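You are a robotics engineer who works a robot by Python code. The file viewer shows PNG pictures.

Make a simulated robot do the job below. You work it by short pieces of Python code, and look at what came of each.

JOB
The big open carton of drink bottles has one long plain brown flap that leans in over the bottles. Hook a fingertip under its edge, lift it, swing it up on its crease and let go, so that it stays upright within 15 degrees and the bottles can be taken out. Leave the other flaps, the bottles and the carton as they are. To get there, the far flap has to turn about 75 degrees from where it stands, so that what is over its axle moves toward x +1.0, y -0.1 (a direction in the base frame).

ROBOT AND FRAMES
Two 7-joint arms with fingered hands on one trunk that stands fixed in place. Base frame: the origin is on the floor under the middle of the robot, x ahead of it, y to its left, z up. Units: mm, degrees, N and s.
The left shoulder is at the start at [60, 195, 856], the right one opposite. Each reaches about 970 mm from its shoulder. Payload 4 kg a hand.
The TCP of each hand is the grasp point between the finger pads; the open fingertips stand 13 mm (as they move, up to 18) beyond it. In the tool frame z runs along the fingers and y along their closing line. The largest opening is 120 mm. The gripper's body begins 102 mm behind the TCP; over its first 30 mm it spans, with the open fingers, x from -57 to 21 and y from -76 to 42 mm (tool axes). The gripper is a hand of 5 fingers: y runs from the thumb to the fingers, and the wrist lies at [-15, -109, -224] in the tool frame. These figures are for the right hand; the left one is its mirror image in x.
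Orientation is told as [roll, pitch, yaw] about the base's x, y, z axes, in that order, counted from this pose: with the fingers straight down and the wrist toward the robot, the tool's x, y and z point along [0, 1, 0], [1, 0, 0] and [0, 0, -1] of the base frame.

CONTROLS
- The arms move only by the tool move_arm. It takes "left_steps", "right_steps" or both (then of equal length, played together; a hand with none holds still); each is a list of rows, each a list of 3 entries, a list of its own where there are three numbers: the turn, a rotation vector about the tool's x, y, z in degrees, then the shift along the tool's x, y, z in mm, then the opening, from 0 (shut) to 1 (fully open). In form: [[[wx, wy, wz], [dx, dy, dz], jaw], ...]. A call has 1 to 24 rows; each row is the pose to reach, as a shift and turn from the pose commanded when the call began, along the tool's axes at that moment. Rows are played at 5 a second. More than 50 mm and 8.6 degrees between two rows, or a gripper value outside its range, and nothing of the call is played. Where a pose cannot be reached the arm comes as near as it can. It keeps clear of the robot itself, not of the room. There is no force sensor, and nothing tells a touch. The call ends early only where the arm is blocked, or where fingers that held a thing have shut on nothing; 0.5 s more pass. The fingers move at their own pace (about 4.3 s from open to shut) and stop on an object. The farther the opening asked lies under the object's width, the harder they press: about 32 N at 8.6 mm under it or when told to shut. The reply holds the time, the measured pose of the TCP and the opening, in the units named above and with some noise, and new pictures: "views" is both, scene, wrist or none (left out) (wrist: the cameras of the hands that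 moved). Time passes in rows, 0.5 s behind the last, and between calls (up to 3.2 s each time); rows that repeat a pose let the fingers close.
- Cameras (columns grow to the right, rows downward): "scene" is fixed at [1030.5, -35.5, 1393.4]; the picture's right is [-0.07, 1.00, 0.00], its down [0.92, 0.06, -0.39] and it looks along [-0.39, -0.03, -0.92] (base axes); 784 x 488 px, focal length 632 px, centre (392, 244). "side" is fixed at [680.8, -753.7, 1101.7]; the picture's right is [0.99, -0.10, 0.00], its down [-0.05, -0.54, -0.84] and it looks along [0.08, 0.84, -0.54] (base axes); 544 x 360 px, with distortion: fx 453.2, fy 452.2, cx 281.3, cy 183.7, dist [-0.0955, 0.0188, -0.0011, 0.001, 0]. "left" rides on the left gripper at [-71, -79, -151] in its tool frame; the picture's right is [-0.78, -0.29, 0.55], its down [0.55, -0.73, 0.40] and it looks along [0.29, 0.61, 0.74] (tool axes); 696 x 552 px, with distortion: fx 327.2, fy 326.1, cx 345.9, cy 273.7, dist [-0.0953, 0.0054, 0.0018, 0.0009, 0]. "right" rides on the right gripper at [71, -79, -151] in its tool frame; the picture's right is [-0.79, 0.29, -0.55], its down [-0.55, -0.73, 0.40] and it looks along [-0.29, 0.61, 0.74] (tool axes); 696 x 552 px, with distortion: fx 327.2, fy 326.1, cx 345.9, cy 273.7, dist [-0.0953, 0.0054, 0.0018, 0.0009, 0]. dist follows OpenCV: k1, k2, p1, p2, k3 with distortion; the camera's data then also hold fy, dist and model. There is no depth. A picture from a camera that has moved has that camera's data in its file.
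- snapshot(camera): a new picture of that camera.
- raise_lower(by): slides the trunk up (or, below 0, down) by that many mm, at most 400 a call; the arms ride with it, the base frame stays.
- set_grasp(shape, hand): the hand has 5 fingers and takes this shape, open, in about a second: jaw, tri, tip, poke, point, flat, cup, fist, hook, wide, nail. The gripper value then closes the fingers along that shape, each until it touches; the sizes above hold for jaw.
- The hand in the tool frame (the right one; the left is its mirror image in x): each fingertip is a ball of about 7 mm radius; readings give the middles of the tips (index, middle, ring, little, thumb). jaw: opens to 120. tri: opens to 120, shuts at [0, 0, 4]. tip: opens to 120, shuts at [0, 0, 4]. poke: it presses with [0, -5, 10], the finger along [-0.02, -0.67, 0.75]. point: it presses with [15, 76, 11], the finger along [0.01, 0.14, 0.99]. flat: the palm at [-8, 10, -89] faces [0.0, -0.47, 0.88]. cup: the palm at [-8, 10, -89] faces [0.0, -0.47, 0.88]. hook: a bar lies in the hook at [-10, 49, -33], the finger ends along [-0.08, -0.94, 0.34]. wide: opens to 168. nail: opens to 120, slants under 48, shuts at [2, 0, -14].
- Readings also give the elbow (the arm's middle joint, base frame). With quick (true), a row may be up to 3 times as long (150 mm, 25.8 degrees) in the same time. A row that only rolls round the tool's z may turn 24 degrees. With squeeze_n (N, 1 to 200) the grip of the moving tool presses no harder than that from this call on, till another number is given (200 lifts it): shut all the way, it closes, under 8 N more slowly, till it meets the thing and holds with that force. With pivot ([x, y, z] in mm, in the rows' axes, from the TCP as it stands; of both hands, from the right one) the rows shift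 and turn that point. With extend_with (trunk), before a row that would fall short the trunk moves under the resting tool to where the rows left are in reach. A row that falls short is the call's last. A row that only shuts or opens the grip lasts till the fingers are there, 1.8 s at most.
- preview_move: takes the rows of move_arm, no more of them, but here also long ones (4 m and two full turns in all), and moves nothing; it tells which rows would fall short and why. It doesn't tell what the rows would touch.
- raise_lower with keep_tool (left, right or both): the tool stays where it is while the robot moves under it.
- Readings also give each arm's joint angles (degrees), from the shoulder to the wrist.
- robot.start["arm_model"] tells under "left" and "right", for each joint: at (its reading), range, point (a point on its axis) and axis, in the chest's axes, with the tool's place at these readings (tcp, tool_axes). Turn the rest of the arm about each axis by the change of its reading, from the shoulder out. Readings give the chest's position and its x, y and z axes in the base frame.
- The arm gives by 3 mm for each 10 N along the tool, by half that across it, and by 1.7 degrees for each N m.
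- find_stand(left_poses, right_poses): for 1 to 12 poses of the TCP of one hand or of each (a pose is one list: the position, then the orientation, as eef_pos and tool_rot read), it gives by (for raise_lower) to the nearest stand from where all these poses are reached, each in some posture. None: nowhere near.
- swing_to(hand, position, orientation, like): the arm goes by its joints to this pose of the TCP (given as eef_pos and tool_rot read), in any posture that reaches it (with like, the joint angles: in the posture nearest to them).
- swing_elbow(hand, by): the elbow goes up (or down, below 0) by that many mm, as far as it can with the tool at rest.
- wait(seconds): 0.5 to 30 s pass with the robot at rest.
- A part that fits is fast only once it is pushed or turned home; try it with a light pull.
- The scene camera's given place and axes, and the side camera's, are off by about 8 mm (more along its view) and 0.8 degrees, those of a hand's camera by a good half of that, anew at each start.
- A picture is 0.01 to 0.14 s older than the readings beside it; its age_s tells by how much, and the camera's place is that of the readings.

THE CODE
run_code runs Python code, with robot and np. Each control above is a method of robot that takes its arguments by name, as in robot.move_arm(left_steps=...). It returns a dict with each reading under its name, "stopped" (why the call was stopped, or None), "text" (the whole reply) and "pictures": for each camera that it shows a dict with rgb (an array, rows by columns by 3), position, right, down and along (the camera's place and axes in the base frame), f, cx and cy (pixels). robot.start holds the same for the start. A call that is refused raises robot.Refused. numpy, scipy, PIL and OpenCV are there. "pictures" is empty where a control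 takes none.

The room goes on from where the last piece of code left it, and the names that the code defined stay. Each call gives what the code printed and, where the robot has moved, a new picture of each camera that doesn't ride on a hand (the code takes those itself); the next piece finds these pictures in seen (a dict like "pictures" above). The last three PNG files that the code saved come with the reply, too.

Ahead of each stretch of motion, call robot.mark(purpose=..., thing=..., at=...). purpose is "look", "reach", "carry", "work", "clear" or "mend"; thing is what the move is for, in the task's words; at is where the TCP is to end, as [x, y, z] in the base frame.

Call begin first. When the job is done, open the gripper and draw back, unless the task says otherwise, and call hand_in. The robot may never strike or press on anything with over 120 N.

Request:
begin()

```text
The code runs in /workdir/runs/start0.
time_s: 0.0
left_eef_pos: [561.7, 191.7, 767.0]
left_tool_rot: [0.1, 0.1, 0.0]
left_finger_gap: 119.7
left_shape: jaw
left_fingertips: [[-6.7, 66.4, 4.7], [10.4, 66.5, 4.6], [28.2, 68.0, 0.0], [42.5, 69.2, -18.2], [-0.3, -66.7, 1.8]]
left_joint angles: [-15.1, 9.1, -9.7, 132.1, -84.1, 18.2, 76.9]
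left_elbow: [152.7, 294.8, 1184.6]
right_eef_pos: [566.2, -374.7, 750.9]
right_tool_rot: [0.1, 0.0, -0.1]
right_finger_gap: 119.7
right_shape: jaw
right_fingertips: [[6.4, 66.3, 5.1], [-11.5, 66.5, 4.7], [-27.9, 68.6, -0.3], [-42.5, 69.3, -18.0], [0.6, -67.5, 1.9]]
right_joint angles: [15.1, 9.3, 2.2, 120.0, -39.1, 12.6, 15.7]
right_elbow: [152.5, -335.8, 1168.1]
trunk travel left (down, up): [-278.0, 312.0]
chest position: [1.1, -0.5, 856.2]
chest axes: [[1.0, -0.0002, -0.0015], [0.0002, 1.0, 0.0003], [0.0015, -0.0003, 1.0]]
at 0 s; pictures: scene, side
```

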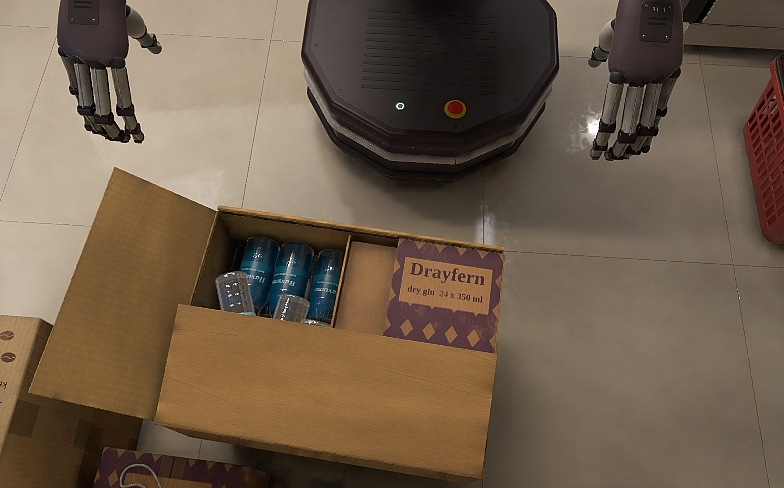

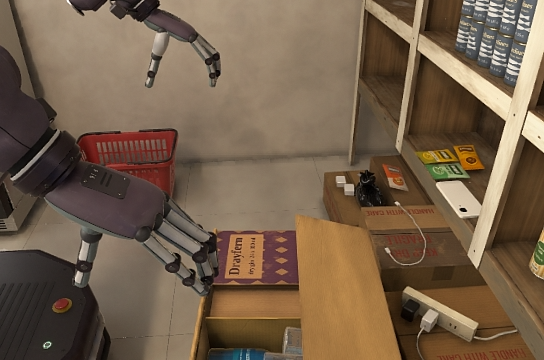

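```python
import numpy as np, cv2
from PIL import Image
print(robot.start.keys())
print(robot.start['arm_model'])
P={}
for c in ['scene','side','left','right']:
    r=robot.snapshot(camera=c)
    p=r['pictures'][c]; P[c]=p
    print(c,{k:v for k,v in p.items() if k!='rgb'})
def up(im,s,name):
    Image.fromarray(im).resize((int(im.shape[1]*s),int(im.shape[0]*s)),Image.LANCZOS).save(name)
up(P['scene']['rgb'],2,'scene.png');up(P['left']['rgb'],1.5,'left.png');up(P['right']['rgb'],1.5,'right.png')
```

```text
dict_keys(['stopped', 'text', 'time_s', 'left_eef_pos', 'left_tool_rot', 'left_finger_gap', 'left_shape', 'left_fingertips', 'left_joint angles', 'left_elbow', 'right_eef_pos', 'right_tool_rot', 'right_finger_gap', 'right_shape', 'right_fingertips', 'right_joint angles', 'right_elbow', 'trunk travel left (down, up)', 'chest position', 'chest axes', 'pictures', 'arm_model'])
{'left': {'at': [-15.15, 9.07, -9.69, 132.08, -84.09, 18.19, 76.94], 'range': [[-129.0, 129.0], [-84.0, 118.0], [-147.0, 147.0], [2.0, 147.0], [-164.0, 164.0], [-115.0, 115.0], [-172.0, 172.0]], 'point': [[58.9, 137.9, -155.8], [58.7, 194.9, 0.3], [74.6, 226.7, 99.9], [148.9, 295.4, 327.9], [249.1, 265.8, 270.4], [450.9, 207.2, 136.6], [493.1, 207.1, 80.8]], 'axis': [[-0.0014, 0.3432, 0.9393], [0.2618, 0.9066, -0.3309], [-0.1507, -0.3002, -0.9419], [0.0976, 0.9436, -0.3164], [-0.6292, 0.3048, 0.715], [0.7771, 0.2258, 0.5876], [-0.6033, 0.0007, 0.7976]], 'slides': [False, False, False, False, False, False, False], 'tcp': [559.9, 192.0, -86.9], 'tool_axes': [[0.0005, 1.0, -0.0004], [1.0, -0.0005, 0.0018], [0.0018, -0.0004, -1.0]]}, 'right': {'at': [15.06, 9.31, 2.25, 119.96, -39.06, 12.64, 15.67], 'range': [[-129.0, 129.0], [-84.0, 118.0], [-147.0, 147.0], [2.0, 147.0], [-164.0, 164.0], [-115.0, 115.0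], [-172.0, 172.0]], 'point': [[58.9, -137.4, -155.7], [58.7, -194.3, 0.4], [75.1, -234.2, 96.9], [149.5, -333.0, 313.6], [258.3, -341.5, 265.5], [454.3, -389.8, 119.5], [496.6, -389.8, 63.7]], 'axis': [[0.0014, 0.3426, -0.9395], [0.2594, 0.9072, 0.3312], [0.1548, -0.3776, 0.913], [0.2218, 0.9138, 0.3403], [0.7568, 0.0588, -0.651], [-0.2153, 0.9628, -0.1634], [0.6034, -0.0003, -0.7974]], 'slides': [False, False, False, False, False, False, False], 'tcp': [563.4, -374.9, -104.0], 'tool_axes': [[0.0001, 1.0, -0.0003], [1.0, -0.0001, 0.002], [0.002, -0.0003, -1.0]]}}
scene {'position': array([1030.5,  -35.5, 1393.4]), 'right': array([-0.0684,  0.9977,  0.    ]), 'down': array([ 0.9166,  0.0628, -0.3948]), 'along': array([-0.3938, -0.027 , -0.9188]), 'f': 632.4, 'cx': 392.0, 'cy': 244.0, 'age_s': 0.104}
side {'position': array([ 680.8, -753.7, 1101.7]), 'right': array([ 0.9949, -0.1009,  0.    ]), 'down': array([-0.0545, -0.5374, -0.8416]), 'along': array([ 0.0849,  0.8373, -0.5401]), 'f': 453.2, 'cx': 281.3, 'cy': 183.7, 'fy': 452.2, 'dist': array([-0.0955,  0.0188, -0.0011,  0.001 ,  0.    ]), 'model': 'radial', 'age_s': 0.083}
left {'position': array([485.5, 122.3, 917.5]), 'right': array([-0.2908, -0.7846, -0.5476]), 'down': array([-0.735 ,  0.5496, -0.397 ]), 'along': array([ 0.6124,  0.2871, -0.7366]), 'f': 327.2, 'cx': 345.9, 'cy': 273.7, 'fy': 326.1, 'dist': array([-0.0953,  0.0054,  0.0018,  0.0009,  0.    ]), 'model': 'radial', 'age_s': 0.077}
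right {'position': array([ 487.3, -303.8,  900.1]), 'right': array([ 0.2897, -0.7852,  0.5472]), 'down': array([-0.7362, -0.5482, -0.3969]), 'along': array([ 0.6116, -0.2879, -0.7369]), 'f': 327.2, 'cx': 345.9, 'cy': 273.7, 'fy': 326.1, 'dist': array([-0.0953,  0.0054,  0.0018,  0.0009,  0.    ]), 'model': 'radial', 'age_s': 0.092}
at 0 s; pictures: scene.png, left.png, right.png
```

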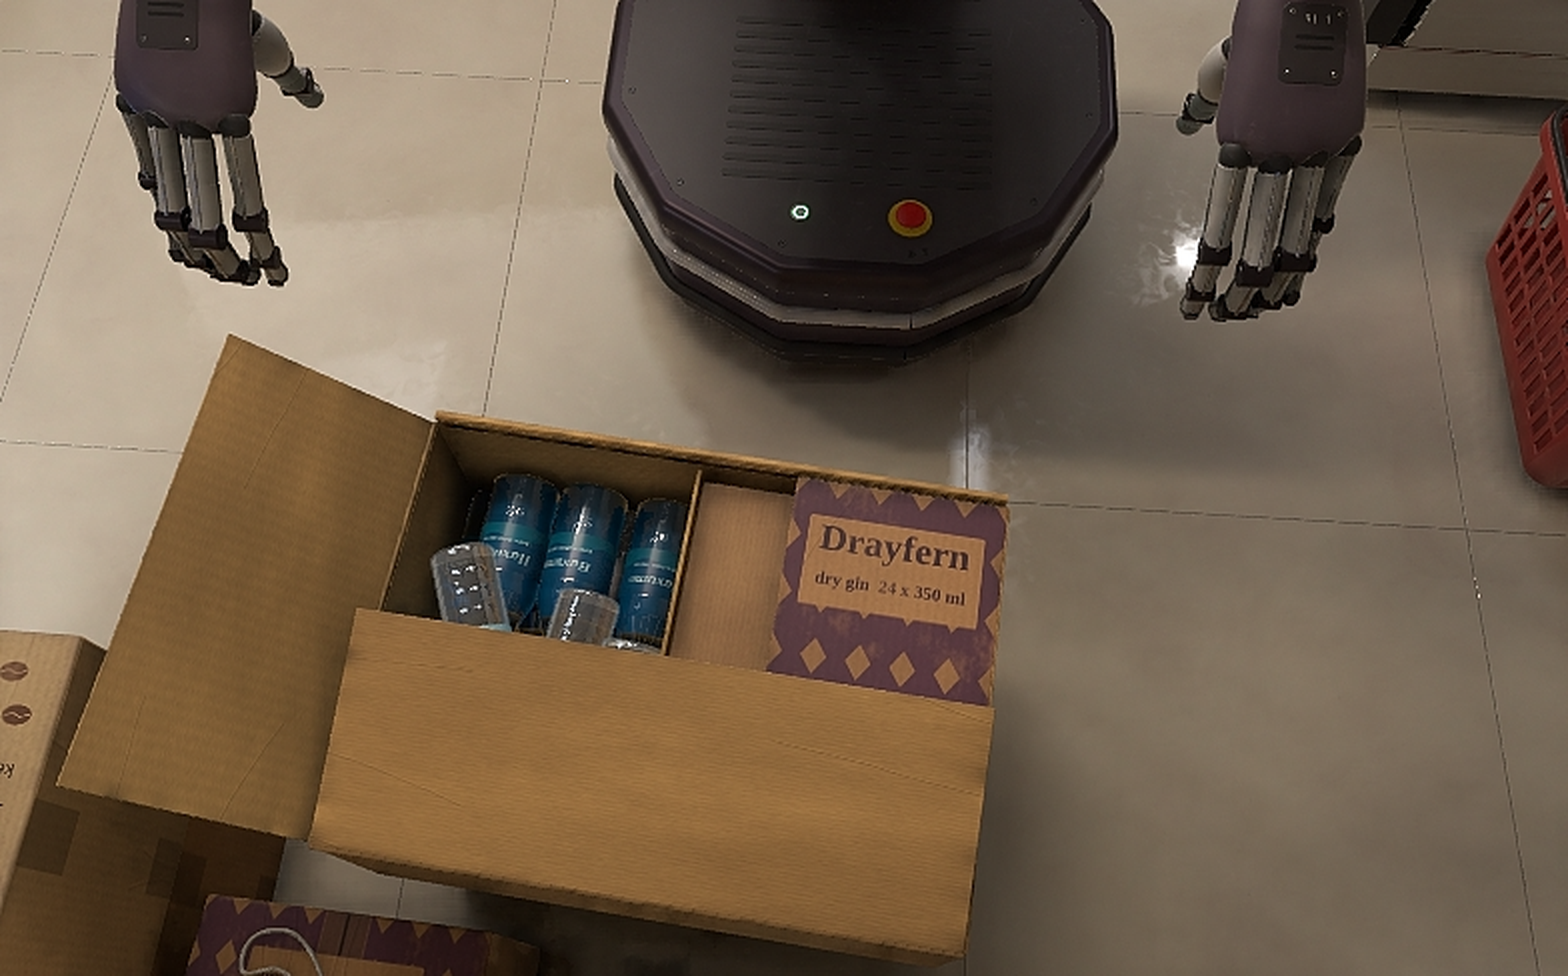

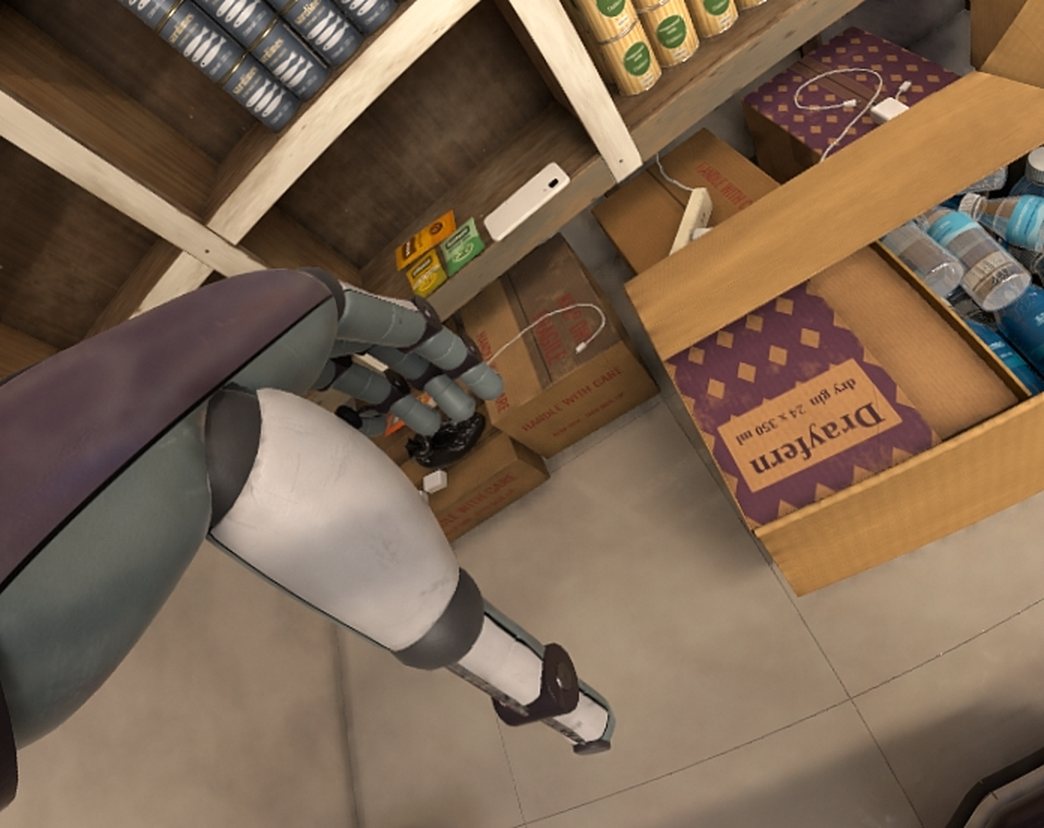

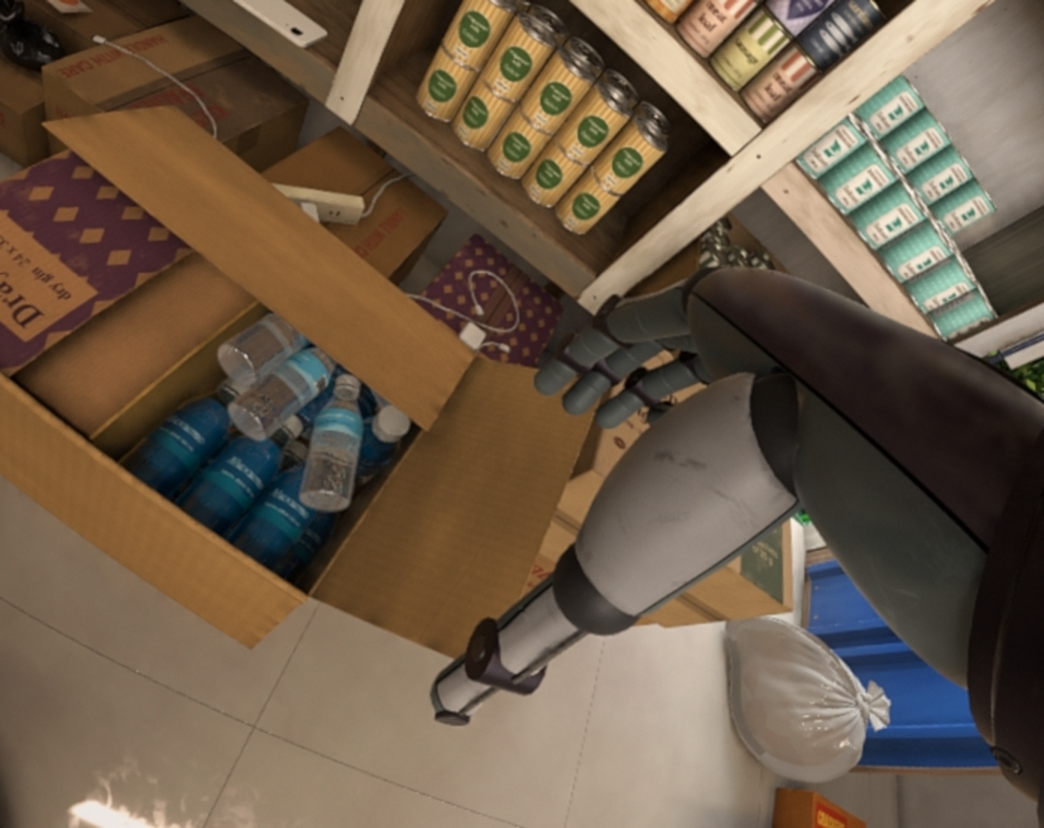

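```python
def crop(p,box,s,name=None,step=20):
    x0,y0,x1,y1=box
    im=Image.fromarray(p['rgb']).crop(box).resize(((x1-x0)*s,(y1-y0)*s),Image.BICUBIC)
    a=np.array(im).copy()
    for x in range((x0//step+1)*step,x1,step):
        X=int((x-x0+0.5)*s); cv2.line(a,(X,0),(X,8),(255,255,0),1); cv2.putText(a,str(x),(X-12,20),0,0.4,(255,255,0),1)
    for y in range((y0//step+1)*step,y1,step):
        Y=int((y-y0+0.5)*s); cv2.line(a,(0,Y),(8,Y),(255,255,0),1); cv2.putText(a,str(y),(10,Y+4),0,0.4,(255,255,0),1)
    if name: Image.fromarray(a).save(name)
    return a
crop(P['side'],(180,190,420,360),5,'a.png')
crop(P['left'],(400,20,696,410),3,'b.png')
crop(P['right'],(0,50,420,450),3,'c.png')
```

```text
at 0 s; pictures: a.png, b.png, c.png
```

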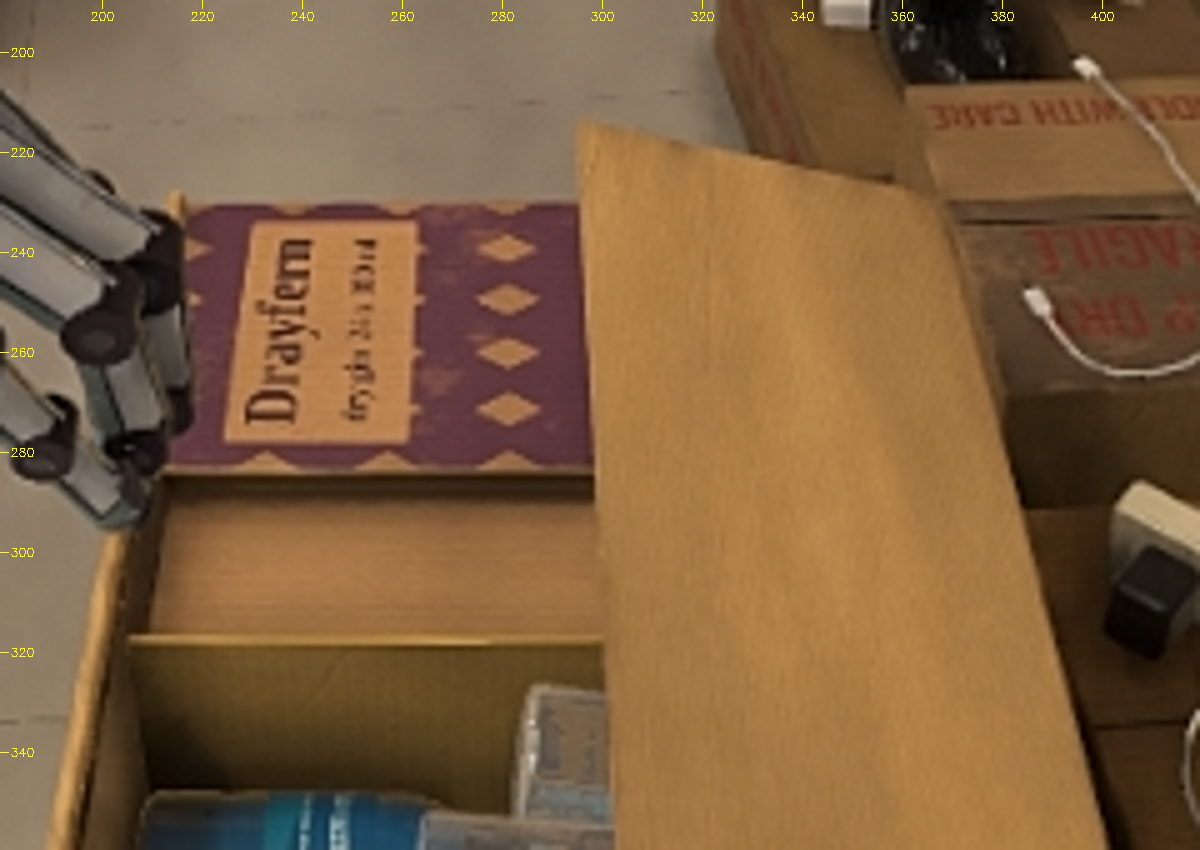

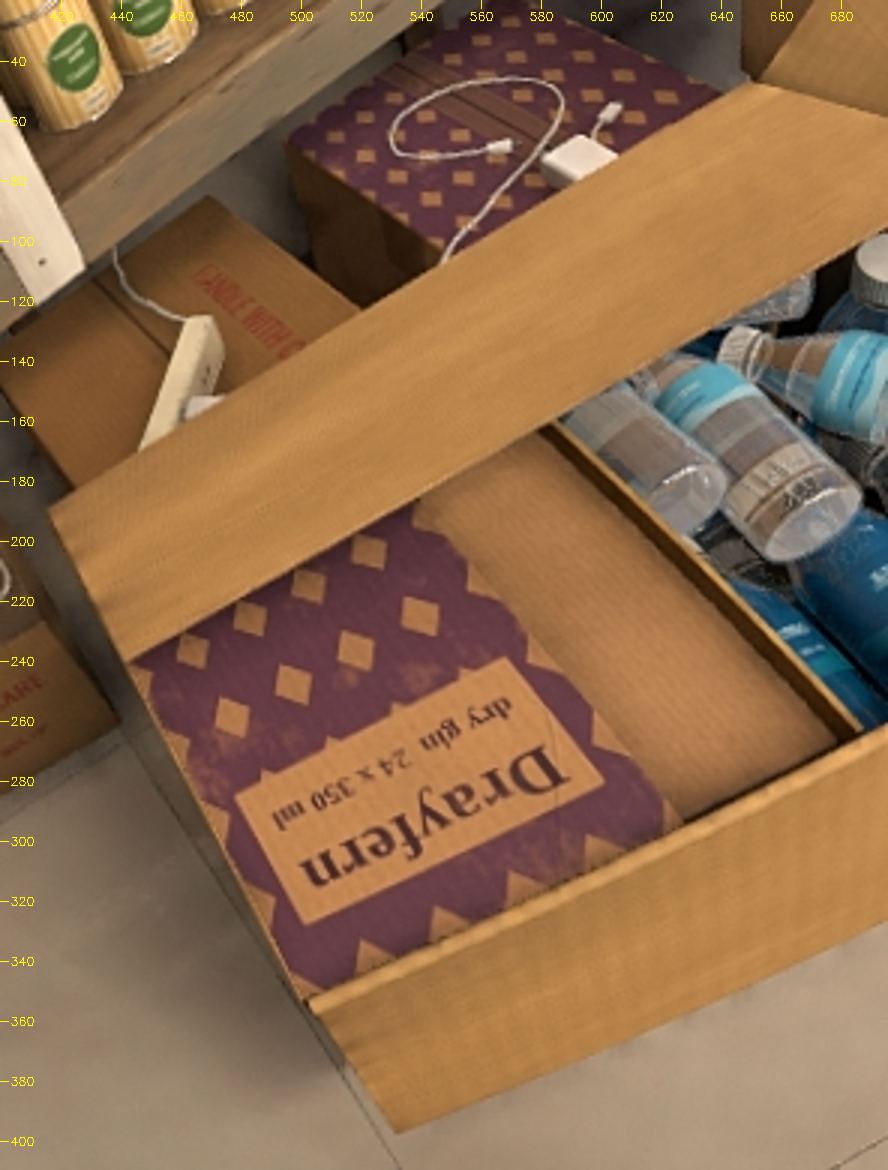

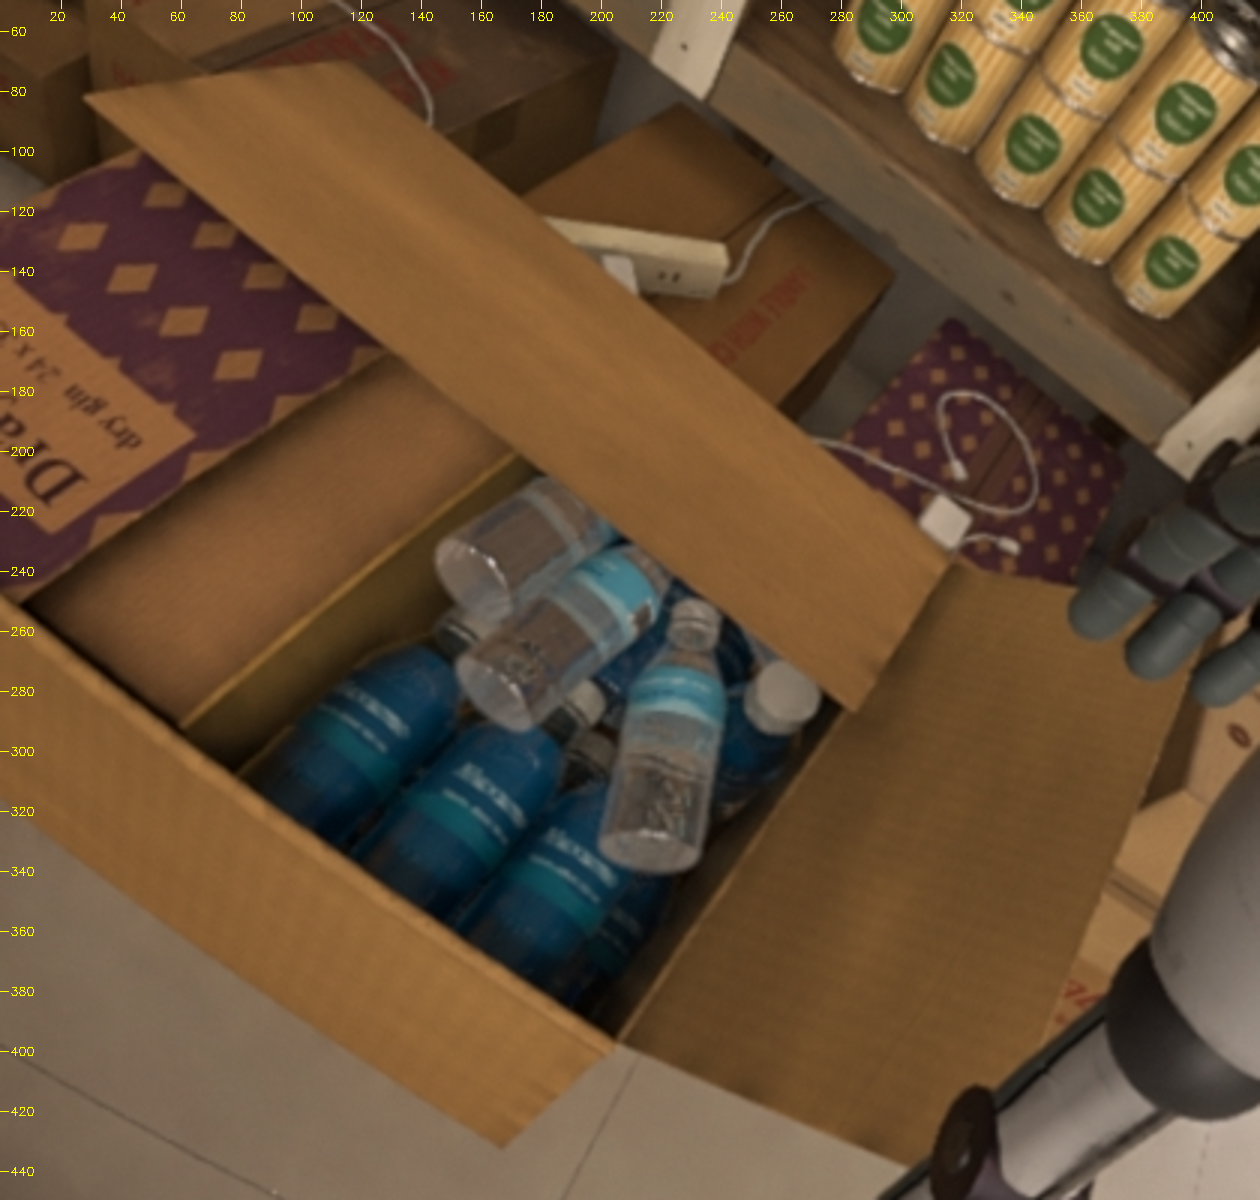

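```python
def Kmat(p): return np.array([[p['f'],0,p['cx']],[0,p.get('fy',p['f']),p['cy']],[0,0,1]])
def ray(p,uv):
    d=p.get('dist',np.zeros(5))
    n=cv2.undistortPointsIter(np.array([[uv]],float),Kmat(p),np.array(d,float),None,None,(3,100,1e-9))[0,0]
    v=p['right']*n[0]+p['down']*n[1]+p['along']; return np.array(p['position']),v/np.linalg.norm(v)
def proj(p,X):
    X=np.atleast_2d(X)-p['position']; c=np.stack([X@p['right'],X@p['down'],X@p['along']],1)
    return cv2.projectPoints(c,np.zeros(3),np.zeros(3),Kmat(p),np.array(p.get('dist',np.zeros(5)),float))[0][:,0]
def tri(obs,PP=None):
    PP=PP or P
    A=np.zeros((3,3));b=np.zeros(3)
    for c,uv in obs.items():
        o,v=ray(PP[c],uv);M=np.eye(3)-np.outer(v,v);A+=M;b+=M@o
    X=np.linalg.solve(A,b)
    return X,{c:np.round(proj(PP[c],X)[0]-uv,1).tolist() for c,uv in obs.items()}
def onz(p,uv,z):
    o,v=ray(p,uv);return o+v*(z-o[2])/v[2]
pts={
'edgeL':dict(scene=(496.5,353.5),side=(295.3,214),left=(442,240),right=(27.5,82)),
'edgeR':dict(scene=(178,304),right=(285,286.5)),
'hingeL':dict(scene=(482.5,477),side=(366,228.5),left=(416,190),right=(115,70)),
'hingeR':dict(scene=(154.5,421),left=(651,47),right=(317,235)),
'nearL':dict(scene=(503.5,248),side=(214.5,228),left=(503,354)),
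'nearR':dict(scene=(218.5,206),right=(205,398)),
'divNear':dict(scene=(349.5,235),side=(205.5,317),left=(687,263),right=(60,291)),
'purpNear':dict(scene=(398.5,239),left=(627,293),right=(7,249)),
'labelA':dict(scene=(405.5,256.5),side=(224.5,277.5),left=(601,280),right=(17,226)),
'labelB':dict(scene=(399.5,301),side=(261,277.5),left=(568,238.5),right=(65,194)),
'post':dict(left=(427,111),right=(233,82),side=(478,268)),
'bottleA':dict(scene=(231,279),right=(216,331)),
'bottleB':dict(scene=(293,301),right=(167,279),left=(670,193)),
}
X={}
for k,o in pts.items():
    X[k],e=tri(o);print(k,X[k].round(1),e)
```

```text
edgeL [803.5 110.1 459.1] {'scene': [3.2, 4.3], 'side': [0.6, -1.1], 'left': [6.9, -1.9], 'right': [-4.8, -0.6]}
edgeR [ 755.4 -385.   465.6] {'scene': [-1.0, 0.1], 'right': [-0.9, -0.2]}
hingeL [976.4  94.9 412.2] {'scene': [1.6, 5.0], 'side': [0.3, -0.9], 'left': [5.5, -1.1], 'right': [-4.4, -1.9]}
hingeR [ 928.  -399.8  417. ] {'scene': [-0.5, 2.4], 'left': [3.3, -0.7], 'right': [-1.7, -1.2]}
nearL [608.5 130.7 415.3] {'scene': [4.6, 1.8], 'side': [0.9, -1.0], 'left': [8.0, 0.2]}
nearR [ 566.9 -365.9  427.8] {'scene': [-1.2, 0.2], 'right': [-1.5, -0.2]}
divNear [ 596.4 -135.4  399.2] {'scene': [1.8, 2.2], 'side': [2.2, -1.0], 'left': [4.8, -1.6], 'right': [-3.0, 3.4]}
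purpNear [604.2 -49.1 408.4] {'scene': [2.7, 3.4], 'left': [5.2, -3.2], 'right': [-4.1, 1.5]}
labelA [634.6 -35.9 408.3] {'scene': [2.4, 3.0], 'side': [2.0, -1.2], 'left': [6.4, -1.8], 'right': [-4.3, 2.7]}
labelB [713.  -42.7 407.5] {'scene': [1.4, 2.9], 'side': [1.9, -1.1], 'left': [5.8, -1.2], 'right': [-4.3, 1.2]}
post [1218.6  -40.4  376.5] {'left': [2.3, 0.0], 'right': [-2.2, -1.9], 'side': [2.0, 0.1]}
bottleA [ 675.2 -338.7  366.8] {'scene': [-0.2, 0.1], 'right': [-0.2, -0.0]}
bottleB [ 709.5 -225.   355.6] {'scene': [1.6, 3.4], 'right': [-2.9, 0.6], 'left': [4.5, -2.6]}
at 0 s; pictures: none, as the robot has not moved
```

```python
from scipy.spatial.transform import Rotation as Rot
R0=np.array([[0,1,0],[1,0,0],[0,0,-1]],float).T
def Rof(rpy): return Rot.from_euler('xyz',rpy,degrees=True).as_matrix()@R0
def rpyof(R): return Rot.from_matrix(R@R0.T).as_euler('xyz',degrees=True)
S=robot.start
def tips(r,h): return np.array(r[h+'_eef_pos'])+np.array(r[h+'_fingertips'])@Rof(r[h+'_tool_rot']).T
T={h:tips(S,h) for h in ['left','right']}
def over(p,box,s,Xs,step=20):
    a=crop(p,box,s,step=step)
    for x in Xs:
        u=proj(p,x)[0]; d=(x-p['position'])@p['along']
        cv2.circle(a,(int((u[0]-box[0]+.5)*s),int((u[1]-box[1]+.5)*s)),max(2,int(7*p['f']/d*s)),(0,255,0),1)
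    return a
a=over(P['scene'],(60,20,180,170),5,T['right']);b=over(P['scene'],(570,20,690,170),5,T['left'])
Image.fromarray(np.hstack([a,b])).save('a.png')
a=over(P['side'],(60,210,240,310),6,T['right']);b=over(P['side'],(90,10,270,110),6,T['left'])
Image.fromarray(np.vstack([a,b])).save('b.png')
a=over(P['left'],(250,200,450,520),3,T['left']);b=over(P['right'],(250,200,450,520),3,T['right'])
Image.fromarray(np.hstack([a,b])).save('c.png')
```

```text
at 0 s; pictures: a.png, b.png, c.png
```

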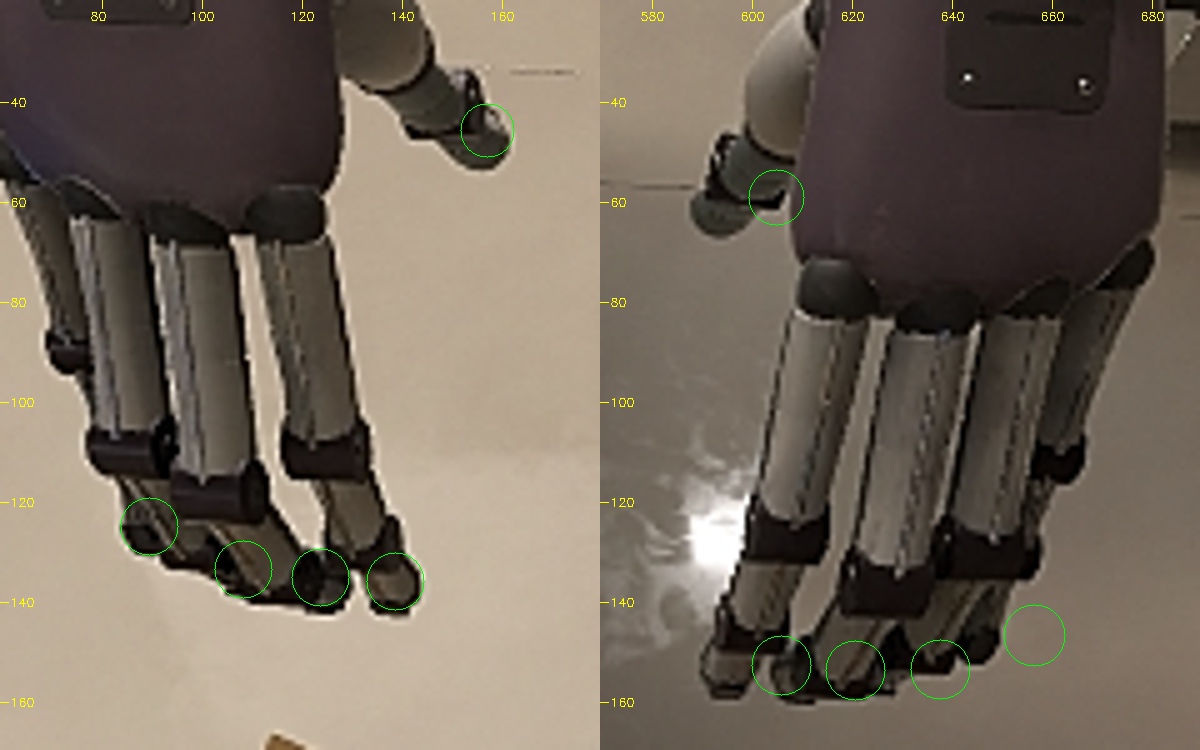

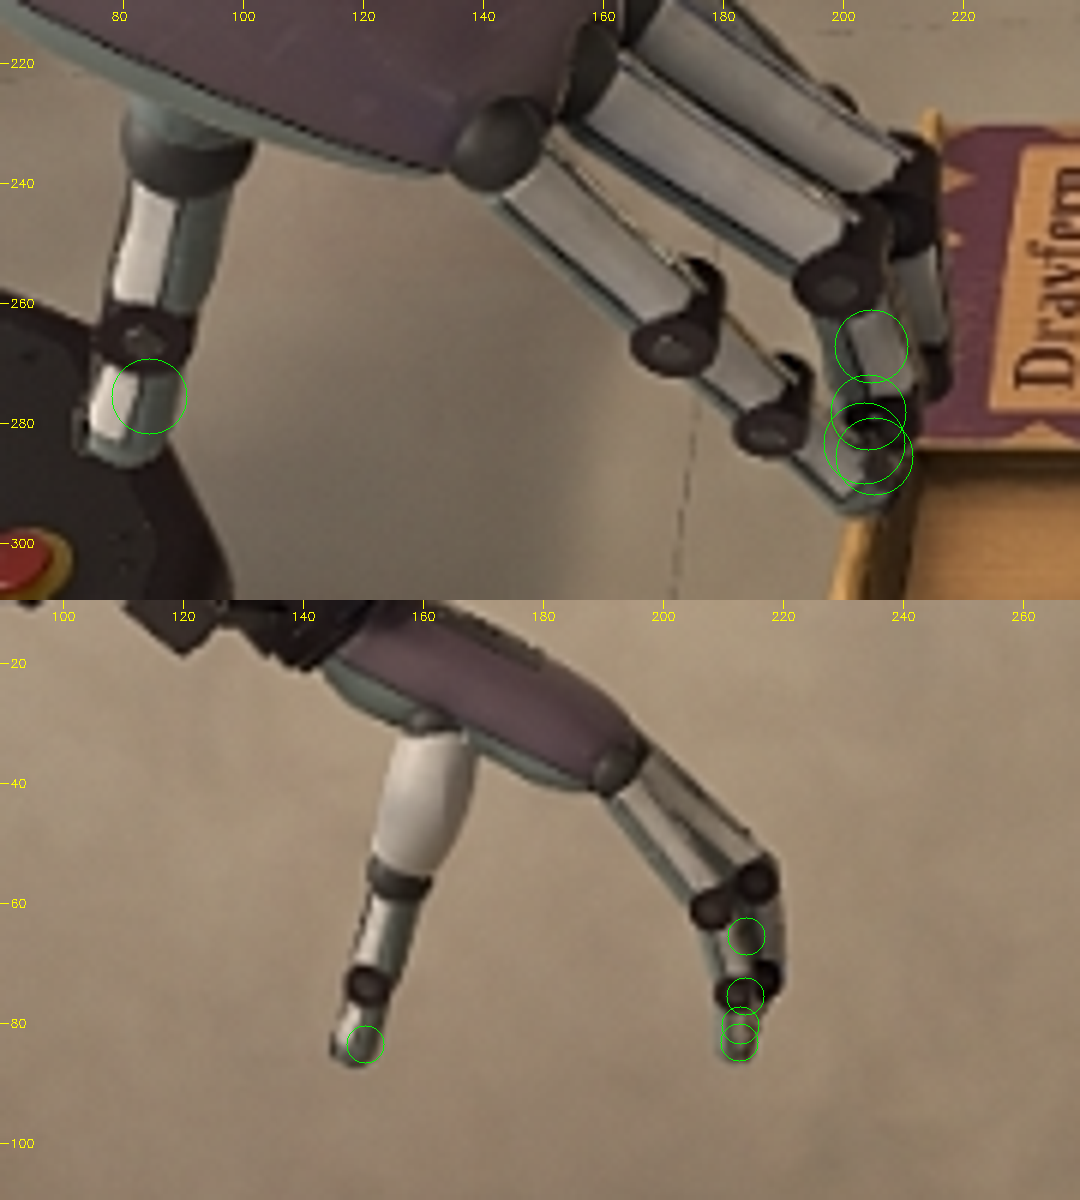

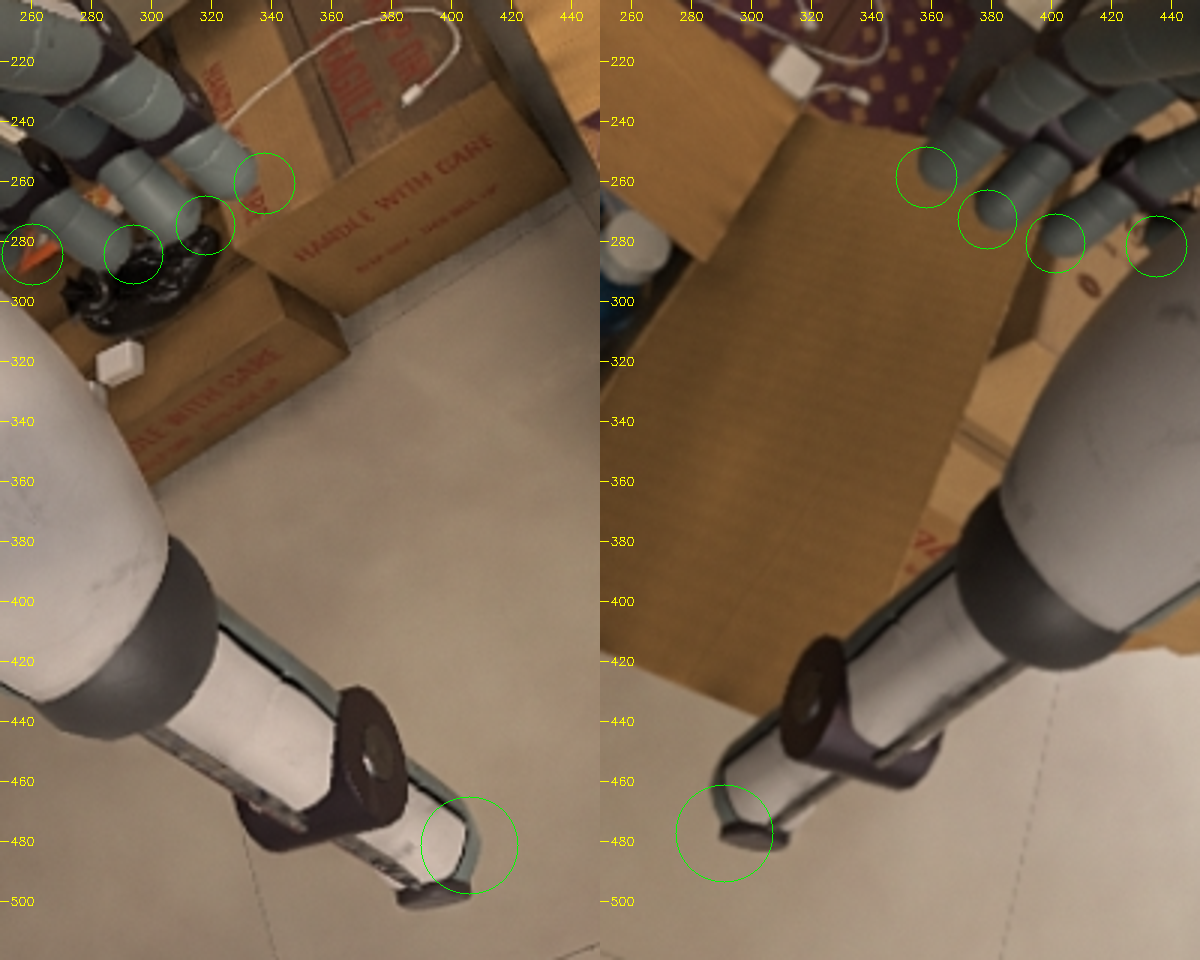

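```python
from scipy.optimize import least_squares
cams=['scene','side','left','right']
def adj(p,d):
    q=dict(p);B=np.stack([p['right'],p['down'],p['along']],1)
    B2=B@Rot.from_rotvec(np.radians(d[3:])).as_matrix()
    q['position']=p['position']+B@d[:3];q['right'],q['down'],q['along']=B2.T;return q
known=[('scene',T['right'][4],(156,47.5),1.5),('scene',T['right'][0],(138,136),1.5),('scene',T['left'][4],(594,62),1.5),('scene',T['left'][0],(594.5,152.5),1.5),
('side',T['right'][4],(81,281),2),('side',T['left'][4],(149,84.5),1.5),('side',T['left'][0],(212,83.5),1.5),('side',T['right'][3],(203,290),2),
('right',T['right'][0],(361,257),4),('right',T['right'][1],(381,272),4),('left',T['left'][0],(330,260),4),('left',T['left'][1],(310,275),4)]
keys=[k for k in pts if not k.startswith('bottle')]
def res(v):
    D=v[:24].reshape(4,6);Q={c:adj(P[c],D[i]) for i,c in enumerate(cams)}
    r=[]
    for i,c in enumerate(cams):
        s=np.array([6,6,10,.6,.6,.6])*(1 if i<2 else .6); r+=list(D[i]/s)
    for j,k in enumerate(keys):
        x=v[24+3*j:27+3*j]
        for c,uv in pts[k].items(): r+=list((proj(Q[c],x)[0]-uv)/0.8)
    for c,x,uv,s in known: r+=list((proj(Q[c],x)[0]-uv)/s)
    return np.array(r)
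v0=np.concatenate([np.zeros(24)]+[X[k] for k in keys])
sol=least_squares(res,v0,loss='soft_l1')
D=dict(zip(cams,sol.x[:24].reshape(4,6)));print({c:d.round(2) for c,d in D.items()})
Q={c:adj(P[c],D[c]) for c in cams}
for k,o in pts.items():
    X[k],e=tri(o,Q);print(k,X[k].round(1),e)
for c,x,uv,s in known: print(c,(proj(Q[c],x)[0]-uv).round(1))
for s in 'LR':
    d=X['edge'+s]-X['hinge'+s];print(np.linalg.norm(d),np.degrees(np.arcsin(d[2]/np.linalg.norm(d))))
d=X['hingeL']-X['hingeR'];print(d,np.degrees(np.arctan2(d[0],d[1])))
```

```text
{'scene': array([  1.49,   2.51, -18.17,  -0.  ,   0.37,   0.09]), 'side': array([-2.17, -2.45, 10.01,  0.14,  0.2 ,  0.08]), 'left': array([ 5.41, -0.17,  0.  , -0.18,  0.05, -0.13]), 'right': array([-1.48,  2.31, -7.53,  0.35, -0.29, -0.16])}
edgeL [803.1 116.5 458.5] {'scene': [0.4, 0.4], 'side': [-0.4, -0.1], 'left': [0.2, -0.1], 'right': [0.4, 0.0]}
edgeR [ 756.8 -382.8  459.1] {'scene': [0.0, 0.1], 'right': [0.1, 0.0]}
hingeL [978.  102.  410.5] {'scene': [-0.4, -0.1], 'side': [0.2, 0.2], 'left': [-0.1, 0.2], 'right': [-0.3, -0.4]}
hingeR [ 930.1 -398.6  413.3] {'scene': [0.0, -0.0], 'left': [-0.0, 0.2], 'right': [0.2, -0.0]}
nearL [609.5 134.7 417.6] {'scene': [0.2, 0.2], 'side': [0.1, -0.1], 'left': [0.5, 0.1]}
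nearR [ 563.5 -363.6  419.2] {'scene': [-0.7, 0.2], 'right': [-0.9, -0.1]}
divNear [ 595.  -130.6  402.6] {'scene': [0.2, -0.4], 'side': [0.2, 0.0], 'left': [-0.3, 0.0], 'right': [0.4, 0.2]}
purpNear [601.2 -44.8 409.9] {'scene': [0.2, 0.2], 'left': [0.2, -0.3], 'right': [-0.1, 0.2]}
labelA [633.1 -31.  410.7] {'scene': [0.2, 0.1], 'side': [0.1, -0.2], 'left': [0.2, 0.0], 'right': [0.2, 0.4]}
labelB [711.7 -37.5 409. ] {'scene': [-0.4, -0.4], 'side': [0.5, -0.0], 'left': [-0.2, 0.5], 'right': [-0.1, -0.0]}
post [1210.9  -36.9  381.4] {'left': [-0.2, -0.3], 'right': [-0.2, -0.1], 'side': [-0.1, 0.4]}
bottleA [ 674.5 -335.3  357.5] {'scene': [0.5, -0.0], 'right': [0.6, 0.1]}
bottleB [ 707.8 -221.4  354.7] {'scene': [0.5, 0.5], 'right': [-0.3, 0.3], 'left': [0.6, -0.6]}
scene [-0.   0.5]
scene [0.3 0.5]
scene [-0.1 -0.7]
scene [0.1 0.1]
side [-0.3  0.1]
side [-0.7  0.3]
side [-0.7  1. ]
side [-0.4 -0.6]
right [0.7 0.8]
right [ 0.4 -0.4]
left [-0.8  0. ]
left [-0.1 -1.3]
181.92480549909928 15.324403576337522
180.0096898492529 14.753463124437575
[ 47.87145925 500.55699772  -2.81327188] 5.462946091949767
at 0 s; pictures: none, as the robot has not moved
```

```python
ax=X['hingeL']-X['hingeR'];ax[2]=0;ax/=np.linalg.norm(ax)
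U=np.array([ax[1],-ax[0],0]);Z=np.array([0,0,1.])
Hm=(X['hingeL']+X['hingeR'])/2
print(ax,U,Hm)
for k,o in {'capA':dict(left=(647,136),right=(231,256)),'capS':dict(left=(697,107),right=(260,280)),'botC':dict(left=(629,186),right=(157,242)),'labB':dict(left=(634,151),right=(205,243)),'inner':dict(left=(678,267),right=(58,289),scene=(352,242))}.items():
    print(k,tri(o,Q))
robot.mark(purpose='reach',thing='long plain brown flap of the carton',at=[725,-205,395])
r=robot.set_grasp(shape='point',hand='right')
print(r['text'])
ps=adj(robot.snapshot(camera='side')['pictures']['side'],D['side'])
pr=adj(robot.snapshot(camera='right')['pictures']['right'],D['right'])
pc=adj(robot.snapshot(camera='scene')['pictures']['scene'],D['scene'])
Image.fromarray(over(ps,(0,100,260,330),4,tips(r,'right'))).save('a.png')
Image.fromarray(over(pr,(250,100,696,552),2,tips(r,'right'))).save('b.png')
Image.fromarray(over(pc,(30,0,220,190),4,tips(r,'right'))).save('c.png')
```

```text
[0.095202   0.99545797 0.        ] [ 0.99545797 -0.095202    0.        ] [ 954.06355677 -148.28654289  411.87471598]
capA (array([ 819.19513158, -283.70510662,  347.41806437]), {'left': [0.6, 0.8], 'right': [0.5, -0.7]})
capS (array([ 785.12563436, -350.17009682,  389.87996763]), {'left': [0.8, 1.1], 'right': [0.7, -1.0]})
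botC (array([ 745.43995278, -174.81525204,  376.27490618]), {'left': [0.3, 0.3], 'right': [0.3, -0.3]})
labB (array([ 799.11160196, -234.17024601,  366.70519105]), {'left': [0.2, 0.2], 'right': [0.1, -0.2]})
inner (array([ 600.36361158, -124.48090069,  388.65063842]), {'left': [-0.7, -0.1], 'right': [2.7, 0.4], 'scene': [1.3, -1.2]})
time_s: 1.6
left_eef_pos: [561.4, 191.4, 767.3]
left_tool_rot: [0.1, 0.1, 0.0]
left_finger_gap: 119.7
left_shape: jaw
left_fingertips: [[-6.7, 66.4, 4.7], [10.4, 66.5, 4.6], [28.2, 68.0, 0.0], [42.5, 69.2, -18.2], [-0.3, -66.7, 1.8]]
left_joint angles: [-15.2, 9.1, -9.6, 132.0, -83.7, 18.3, 76.7]
left_elbow: [152.7, 294.8, 1184.6]
right_eef_pos: [565.8, -375.0, 751.1]
right_tool_rot: [0.1, 0.0, -0.1]
right_finger_gap: 0.0
right_shape: point
right_fingertips: [[15.1, 77.1, 3.6], [-9.1, -11.1, -66.3], [-23.0, -13.6, -73.1], [-36.6, -13.2, -75.1], [20.9, 48.7, -32.4]]
right_joint angles: [15.2, 9.3, 2.4, 119.9, -38.9, 12.8, 15.5]
right_elbow: [152.5, -335.8, 1168.1]
trunk travel left (down, up): [-278.0, 312.0]
chest position: [1.0, -0.5, 856.2]
chest axes: [[1.0, 0.0, -0.0015], [0.0, 1.0, 0.0003], [0.0015, -0.0003, 1.0]]
at 2 s; pictures: scene, side, a.png, b.png, c.png
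```

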